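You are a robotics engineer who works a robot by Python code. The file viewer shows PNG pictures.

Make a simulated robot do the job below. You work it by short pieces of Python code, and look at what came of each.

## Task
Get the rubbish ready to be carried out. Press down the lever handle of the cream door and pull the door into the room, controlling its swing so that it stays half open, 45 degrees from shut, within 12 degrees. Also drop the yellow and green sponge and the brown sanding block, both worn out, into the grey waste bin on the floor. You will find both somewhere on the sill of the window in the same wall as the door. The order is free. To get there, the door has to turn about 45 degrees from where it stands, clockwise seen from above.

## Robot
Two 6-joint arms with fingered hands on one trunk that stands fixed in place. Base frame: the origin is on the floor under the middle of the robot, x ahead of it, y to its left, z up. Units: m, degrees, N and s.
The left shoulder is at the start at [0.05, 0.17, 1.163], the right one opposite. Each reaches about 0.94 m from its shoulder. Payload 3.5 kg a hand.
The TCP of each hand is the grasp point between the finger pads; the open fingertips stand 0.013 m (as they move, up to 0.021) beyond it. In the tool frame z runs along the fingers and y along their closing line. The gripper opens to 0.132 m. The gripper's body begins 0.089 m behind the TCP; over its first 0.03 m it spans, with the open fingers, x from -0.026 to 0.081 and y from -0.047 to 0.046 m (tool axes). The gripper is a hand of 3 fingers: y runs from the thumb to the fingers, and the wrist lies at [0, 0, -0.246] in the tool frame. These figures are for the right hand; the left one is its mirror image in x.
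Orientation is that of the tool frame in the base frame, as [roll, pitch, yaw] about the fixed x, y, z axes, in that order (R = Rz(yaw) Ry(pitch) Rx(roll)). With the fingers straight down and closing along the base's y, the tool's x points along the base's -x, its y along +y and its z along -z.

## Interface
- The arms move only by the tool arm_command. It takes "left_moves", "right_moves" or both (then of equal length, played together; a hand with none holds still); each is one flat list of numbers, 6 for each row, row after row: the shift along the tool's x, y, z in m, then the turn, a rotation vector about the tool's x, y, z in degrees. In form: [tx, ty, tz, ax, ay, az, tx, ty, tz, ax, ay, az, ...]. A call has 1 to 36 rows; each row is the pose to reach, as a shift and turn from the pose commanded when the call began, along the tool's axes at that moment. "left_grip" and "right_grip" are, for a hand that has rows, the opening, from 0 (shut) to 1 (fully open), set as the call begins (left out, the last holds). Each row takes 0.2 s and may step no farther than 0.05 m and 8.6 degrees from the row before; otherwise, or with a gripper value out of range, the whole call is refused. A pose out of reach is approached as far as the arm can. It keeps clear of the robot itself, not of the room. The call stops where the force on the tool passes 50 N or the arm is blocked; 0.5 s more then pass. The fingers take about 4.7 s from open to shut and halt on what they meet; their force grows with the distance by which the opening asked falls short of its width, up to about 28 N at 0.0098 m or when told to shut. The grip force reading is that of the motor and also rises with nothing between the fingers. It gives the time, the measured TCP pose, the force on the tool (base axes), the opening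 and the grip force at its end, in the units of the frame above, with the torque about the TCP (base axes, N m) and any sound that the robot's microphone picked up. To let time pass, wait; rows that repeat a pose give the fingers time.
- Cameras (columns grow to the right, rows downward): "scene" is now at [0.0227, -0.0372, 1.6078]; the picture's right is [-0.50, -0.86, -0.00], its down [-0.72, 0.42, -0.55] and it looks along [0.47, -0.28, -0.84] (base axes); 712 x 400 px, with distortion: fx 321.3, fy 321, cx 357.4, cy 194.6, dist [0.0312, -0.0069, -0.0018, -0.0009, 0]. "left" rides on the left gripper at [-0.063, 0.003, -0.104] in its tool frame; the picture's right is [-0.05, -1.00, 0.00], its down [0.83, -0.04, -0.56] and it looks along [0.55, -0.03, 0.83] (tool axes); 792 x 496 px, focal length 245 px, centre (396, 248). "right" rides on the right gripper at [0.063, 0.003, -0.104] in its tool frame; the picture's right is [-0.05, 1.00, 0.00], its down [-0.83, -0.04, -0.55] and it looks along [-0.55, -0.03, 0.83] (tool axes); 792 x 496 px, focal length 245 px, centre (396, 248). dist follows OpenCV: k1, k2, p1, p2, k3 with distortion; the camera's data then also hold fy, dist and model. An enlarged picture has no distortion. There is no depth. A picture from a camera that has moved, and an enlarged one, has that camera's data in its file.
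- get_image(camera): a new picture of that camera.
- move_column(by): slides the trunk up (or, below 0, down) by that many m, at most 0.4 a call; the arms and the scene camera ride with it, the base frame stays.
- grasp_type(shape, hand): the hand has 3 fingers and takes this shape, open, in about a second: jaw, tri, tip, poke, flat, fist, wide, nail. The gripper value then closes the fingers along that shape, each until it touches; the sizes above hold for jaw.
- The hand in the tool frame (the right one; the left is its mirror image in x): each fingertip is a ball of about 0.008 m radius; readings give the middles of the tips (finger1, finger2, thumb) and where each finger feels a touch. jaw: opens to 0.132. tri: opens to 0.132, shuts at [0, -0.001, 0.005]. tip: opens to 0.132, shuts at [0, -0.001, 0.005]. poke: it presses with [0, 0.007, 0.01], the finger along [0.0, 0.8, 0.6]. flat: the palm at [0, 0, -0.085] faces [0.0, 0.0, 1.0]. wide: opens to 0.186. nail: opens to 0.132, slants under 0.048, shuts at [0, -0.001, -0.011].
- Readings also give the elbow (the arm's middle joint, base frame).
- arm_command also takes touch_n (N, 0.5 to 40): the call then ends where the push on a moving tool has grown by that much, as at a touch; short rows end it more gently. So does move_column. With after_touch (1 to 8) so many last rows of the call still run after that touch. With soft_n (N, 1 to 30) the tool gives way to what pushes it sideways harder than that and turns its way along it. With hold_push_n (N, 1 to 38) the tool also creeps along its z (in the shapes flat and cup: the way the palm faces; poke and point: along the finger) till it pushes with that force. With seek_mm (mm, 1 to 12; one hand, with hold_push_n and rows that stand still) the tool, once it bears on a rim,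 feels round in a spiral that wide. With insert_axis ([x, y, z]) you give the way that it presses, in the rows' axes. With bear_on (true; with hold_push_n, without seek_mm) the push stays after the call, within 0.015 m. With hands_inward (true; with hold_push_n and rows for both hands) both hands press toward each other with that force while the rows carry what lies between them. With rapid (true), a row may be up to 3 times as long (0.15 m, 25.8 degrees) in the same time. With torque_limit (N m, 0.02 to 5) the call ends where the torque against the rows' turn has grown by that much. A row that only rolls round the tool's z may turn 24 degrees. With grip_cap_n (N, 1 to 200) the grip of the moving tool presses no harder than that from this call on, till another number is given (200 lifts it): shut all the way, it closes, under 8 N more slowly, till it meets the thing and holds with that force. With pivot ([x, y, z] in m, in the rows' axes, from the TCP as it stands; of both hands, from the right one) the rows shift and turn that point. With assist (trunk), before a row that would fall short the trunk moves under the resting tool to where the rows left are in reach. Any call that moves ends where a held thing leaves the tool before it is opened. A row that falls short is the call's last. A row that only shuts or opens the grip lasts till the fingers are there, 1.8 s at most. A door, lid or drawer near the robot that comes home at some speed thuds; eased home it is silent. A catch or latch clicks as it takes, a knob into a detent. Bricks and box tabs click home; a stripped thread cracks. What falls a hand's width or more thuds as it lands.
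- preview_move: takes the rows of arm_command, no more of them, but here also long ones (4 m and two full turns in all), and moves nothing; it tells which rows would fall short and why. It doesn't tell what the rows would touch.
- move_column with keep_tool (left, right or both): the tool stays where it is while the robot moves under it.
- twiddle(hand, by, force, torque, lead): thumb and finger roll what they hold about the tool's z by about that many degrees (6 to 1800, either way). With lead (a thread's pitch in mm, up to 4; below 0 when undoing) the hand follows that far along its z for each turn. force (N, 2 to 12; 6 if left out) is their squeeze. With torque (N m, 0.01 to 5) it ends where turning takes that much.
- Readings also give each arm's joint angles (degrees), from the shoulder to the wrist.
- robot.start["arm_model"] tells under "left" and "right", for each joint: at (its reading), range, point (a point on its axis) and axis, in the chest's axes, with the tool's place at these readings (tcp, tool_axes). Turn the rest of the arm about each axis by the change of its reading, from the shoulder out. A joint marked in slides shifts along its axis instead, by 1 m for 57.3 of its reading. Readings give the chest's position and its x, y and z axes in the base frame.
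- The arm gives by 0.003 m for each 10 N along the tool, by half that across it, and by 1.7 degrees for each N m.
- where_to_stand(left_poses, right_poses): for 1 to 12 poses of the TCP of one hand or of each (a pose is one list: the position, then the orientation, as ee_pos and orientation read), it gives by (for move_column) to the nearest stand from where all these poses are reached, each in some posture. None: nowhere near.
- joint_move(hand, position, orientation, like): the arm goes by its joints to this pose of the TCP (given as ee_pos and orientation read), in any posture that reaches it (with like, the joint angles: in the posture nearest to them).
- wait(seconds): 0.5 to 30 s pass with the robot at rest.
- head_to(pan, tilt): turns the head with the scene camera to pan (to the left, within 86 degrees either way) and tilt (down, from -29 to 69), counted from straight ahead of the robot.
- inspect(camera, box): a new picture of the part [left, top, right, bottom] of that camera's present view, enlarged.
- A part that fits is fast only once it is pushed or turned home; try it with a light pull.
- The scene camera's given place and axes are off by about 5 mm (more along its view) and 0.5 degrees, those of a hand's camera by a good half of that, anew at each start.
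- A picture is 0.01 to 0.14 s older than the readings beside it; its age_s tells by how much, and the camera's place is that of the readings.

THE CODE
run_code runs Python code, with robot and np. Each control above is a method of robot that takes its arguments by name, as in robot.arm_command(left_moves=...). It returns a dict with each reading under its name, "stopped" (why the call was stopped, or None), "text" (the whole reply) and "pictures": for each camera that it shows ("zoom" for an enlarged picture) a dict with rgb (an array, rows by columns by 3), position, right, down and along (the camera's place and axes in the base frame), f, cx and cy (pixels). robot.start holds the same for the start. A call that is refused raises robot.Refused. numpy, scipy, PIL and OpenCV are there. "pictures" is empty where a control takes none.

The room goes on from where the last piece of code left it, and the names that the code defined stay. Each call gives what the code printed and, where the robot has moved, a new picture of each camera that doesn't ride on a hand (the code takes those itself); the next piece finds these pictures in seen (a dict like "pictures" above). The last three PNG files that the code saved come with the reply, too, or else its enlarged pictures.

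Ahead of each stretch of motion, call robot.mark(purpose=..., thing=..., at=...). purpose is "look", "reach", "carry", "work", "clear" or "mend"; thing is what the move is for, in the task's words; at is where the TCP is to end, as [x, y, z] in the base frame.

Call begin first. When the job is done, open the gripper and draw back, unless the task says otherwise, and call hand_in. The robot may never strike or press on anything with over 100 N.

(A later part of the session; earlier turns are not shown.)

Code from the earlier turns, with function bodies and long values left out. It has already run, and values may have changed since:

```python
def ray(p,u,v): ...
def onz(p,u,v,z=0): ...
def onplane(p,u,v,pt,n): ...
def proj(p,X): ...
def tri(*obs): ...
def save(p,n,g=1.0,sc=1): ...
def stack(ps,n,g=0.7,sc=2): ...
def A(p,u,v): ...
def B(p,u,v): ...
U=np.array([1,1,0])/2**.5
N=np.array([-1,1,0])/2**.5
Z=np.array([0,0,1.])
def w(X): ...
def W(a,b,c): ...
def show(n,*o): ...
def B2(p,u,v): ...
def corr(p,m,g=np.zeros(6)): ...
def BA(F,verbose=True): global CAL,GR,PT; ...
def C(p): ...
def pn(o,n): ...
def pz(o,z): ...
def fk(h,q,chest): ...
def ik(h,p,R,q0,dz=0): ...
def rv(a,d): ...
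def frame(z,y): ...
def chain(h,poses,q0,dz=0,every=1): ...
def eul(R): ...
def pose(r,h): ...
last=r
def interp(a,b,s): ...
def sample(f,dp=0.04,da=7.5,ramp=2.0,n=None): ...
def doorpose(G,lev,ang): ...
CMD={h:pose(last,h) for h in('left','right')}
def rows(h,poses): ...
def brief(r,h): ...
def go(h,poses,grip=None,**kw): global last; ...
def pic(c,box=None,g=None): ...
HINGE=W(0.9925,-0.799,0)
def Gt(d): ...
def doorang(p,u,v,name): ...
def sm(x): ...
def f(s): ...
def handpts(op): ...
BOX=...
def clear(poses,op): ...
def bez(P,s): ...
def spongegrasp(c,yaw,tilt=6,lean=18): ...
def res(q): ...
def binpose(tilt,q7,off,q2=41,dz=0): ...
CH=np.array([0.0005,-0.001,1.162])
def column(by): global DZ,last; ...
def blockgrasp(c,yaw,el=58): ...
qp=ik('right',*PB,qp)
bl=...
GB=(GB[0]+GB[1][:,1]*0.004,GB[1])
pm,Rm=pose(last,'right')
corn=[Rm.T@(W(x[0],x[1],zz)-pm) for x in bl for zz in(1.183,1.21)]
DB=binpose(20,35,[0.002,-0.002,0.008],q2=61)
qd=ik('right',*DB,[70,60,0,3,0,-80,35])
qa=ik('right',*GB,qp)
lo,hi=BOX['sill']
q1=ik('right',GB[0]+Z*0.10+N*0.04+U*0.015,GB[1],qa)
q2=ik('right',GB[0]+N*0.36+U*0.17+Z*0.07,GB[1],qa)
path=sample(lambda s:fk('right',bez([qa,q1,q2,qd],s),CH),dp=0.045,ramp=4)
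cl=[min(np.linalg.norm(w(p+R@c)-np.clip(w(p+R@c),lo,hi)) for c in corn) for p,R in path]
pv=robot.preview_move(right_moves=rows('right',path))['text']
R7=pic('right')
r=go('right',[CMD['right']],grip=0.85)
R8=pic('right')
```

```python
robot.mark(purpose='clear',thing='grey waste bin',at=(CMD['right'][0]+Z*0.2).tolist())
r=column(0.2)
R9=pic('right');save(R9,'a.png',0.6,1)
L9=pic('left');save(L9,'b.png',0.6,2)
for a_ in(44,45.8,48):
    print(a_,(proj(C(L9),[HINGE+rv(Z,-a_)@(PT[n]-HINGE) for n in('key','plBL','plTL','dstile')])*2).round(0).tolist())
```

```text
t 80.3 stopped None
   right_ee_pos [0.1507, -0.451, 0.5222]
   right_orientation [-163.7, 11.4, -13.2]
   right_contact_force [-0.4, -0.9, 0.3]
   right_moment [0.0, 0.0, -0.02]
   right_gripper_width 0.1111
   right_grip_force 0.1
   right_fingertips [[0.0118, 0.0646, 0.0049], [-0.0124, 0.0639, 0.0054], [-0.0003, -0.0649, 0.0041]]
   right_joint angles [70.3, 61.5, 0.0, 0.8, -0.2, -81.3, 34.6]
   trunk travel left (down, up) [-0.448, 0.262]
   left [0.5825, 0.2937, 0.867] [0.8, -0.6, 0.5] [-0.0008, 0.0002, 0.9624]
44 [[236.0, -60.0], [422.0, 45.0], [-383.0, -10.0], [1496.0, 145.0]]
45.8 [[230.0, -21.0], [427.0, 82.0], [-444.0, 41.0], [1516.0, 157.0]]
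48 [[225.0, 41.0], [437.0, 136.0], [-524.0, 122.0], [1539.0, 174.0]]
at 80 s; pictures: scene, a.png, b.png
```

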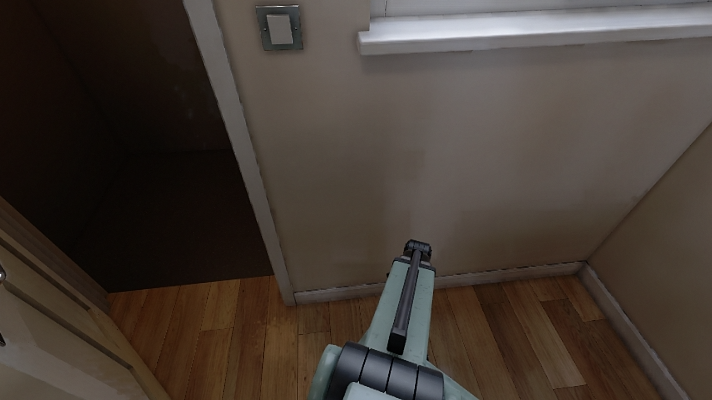

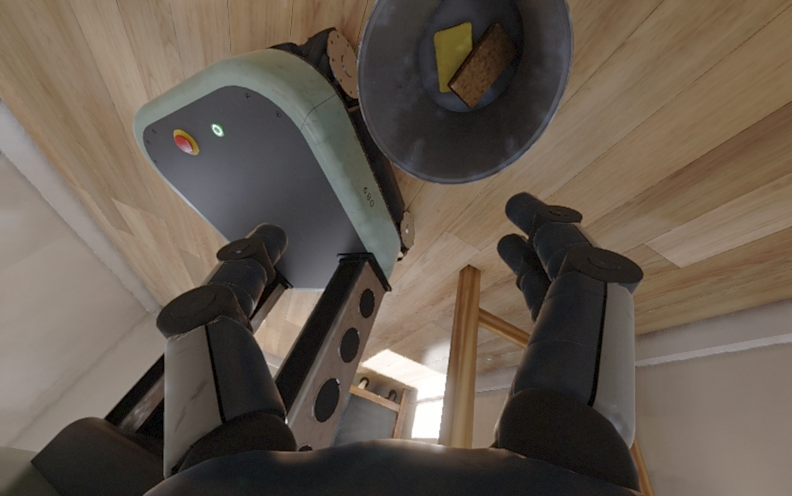

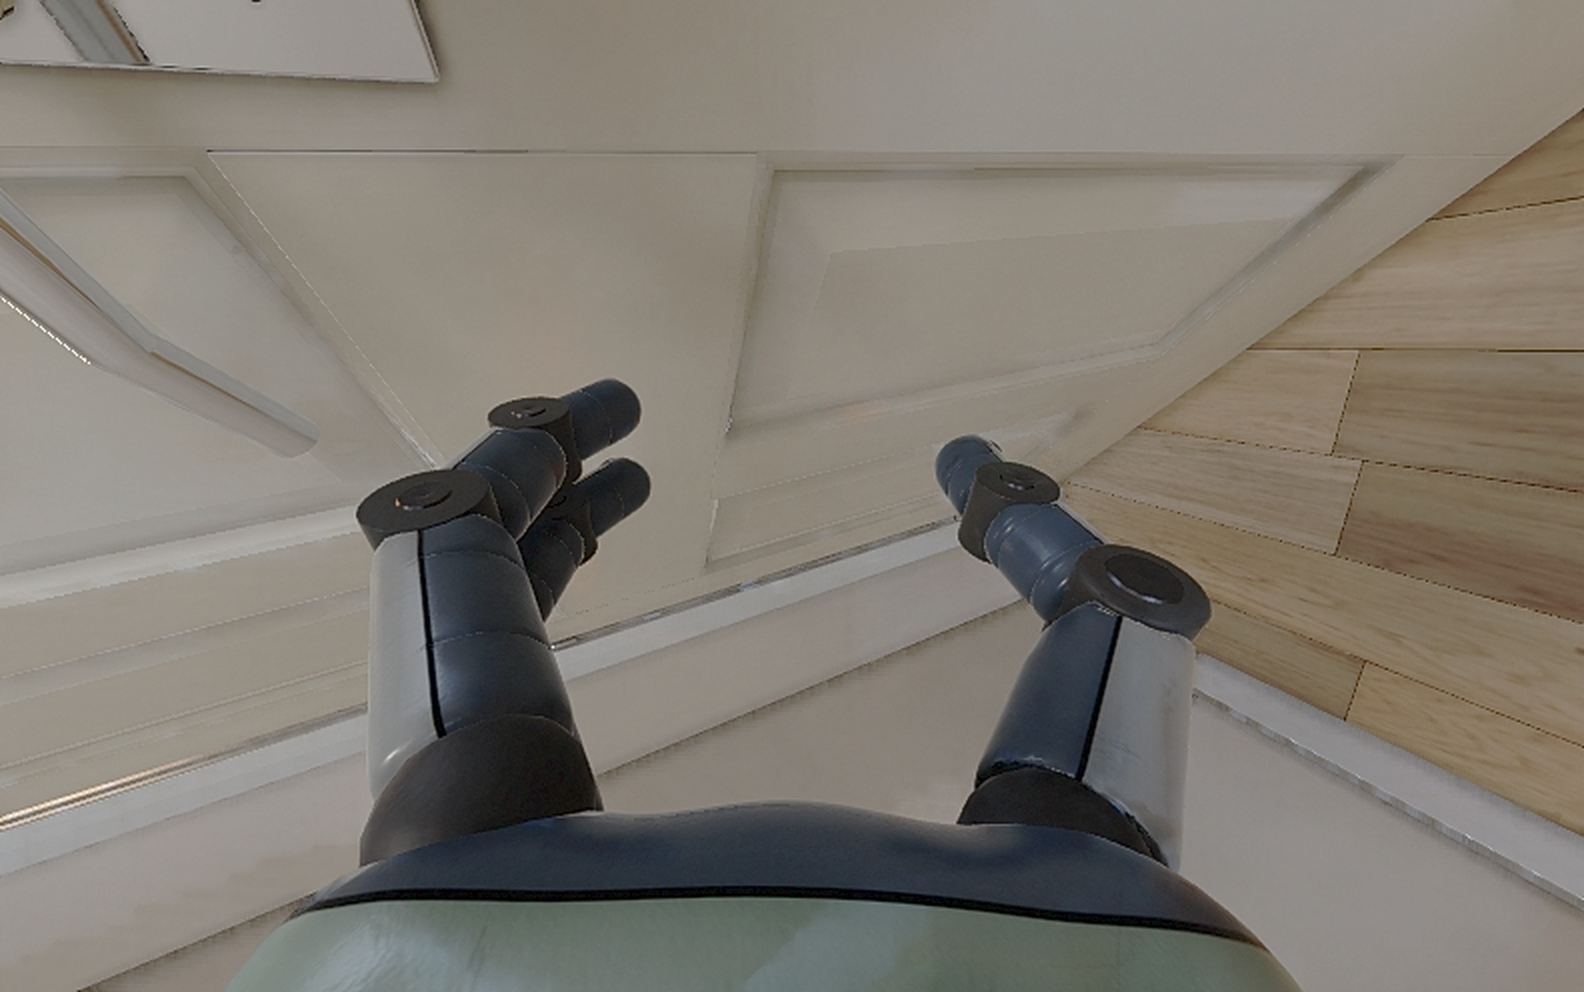

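Request:
hand_in()

```text
Handed in.
```

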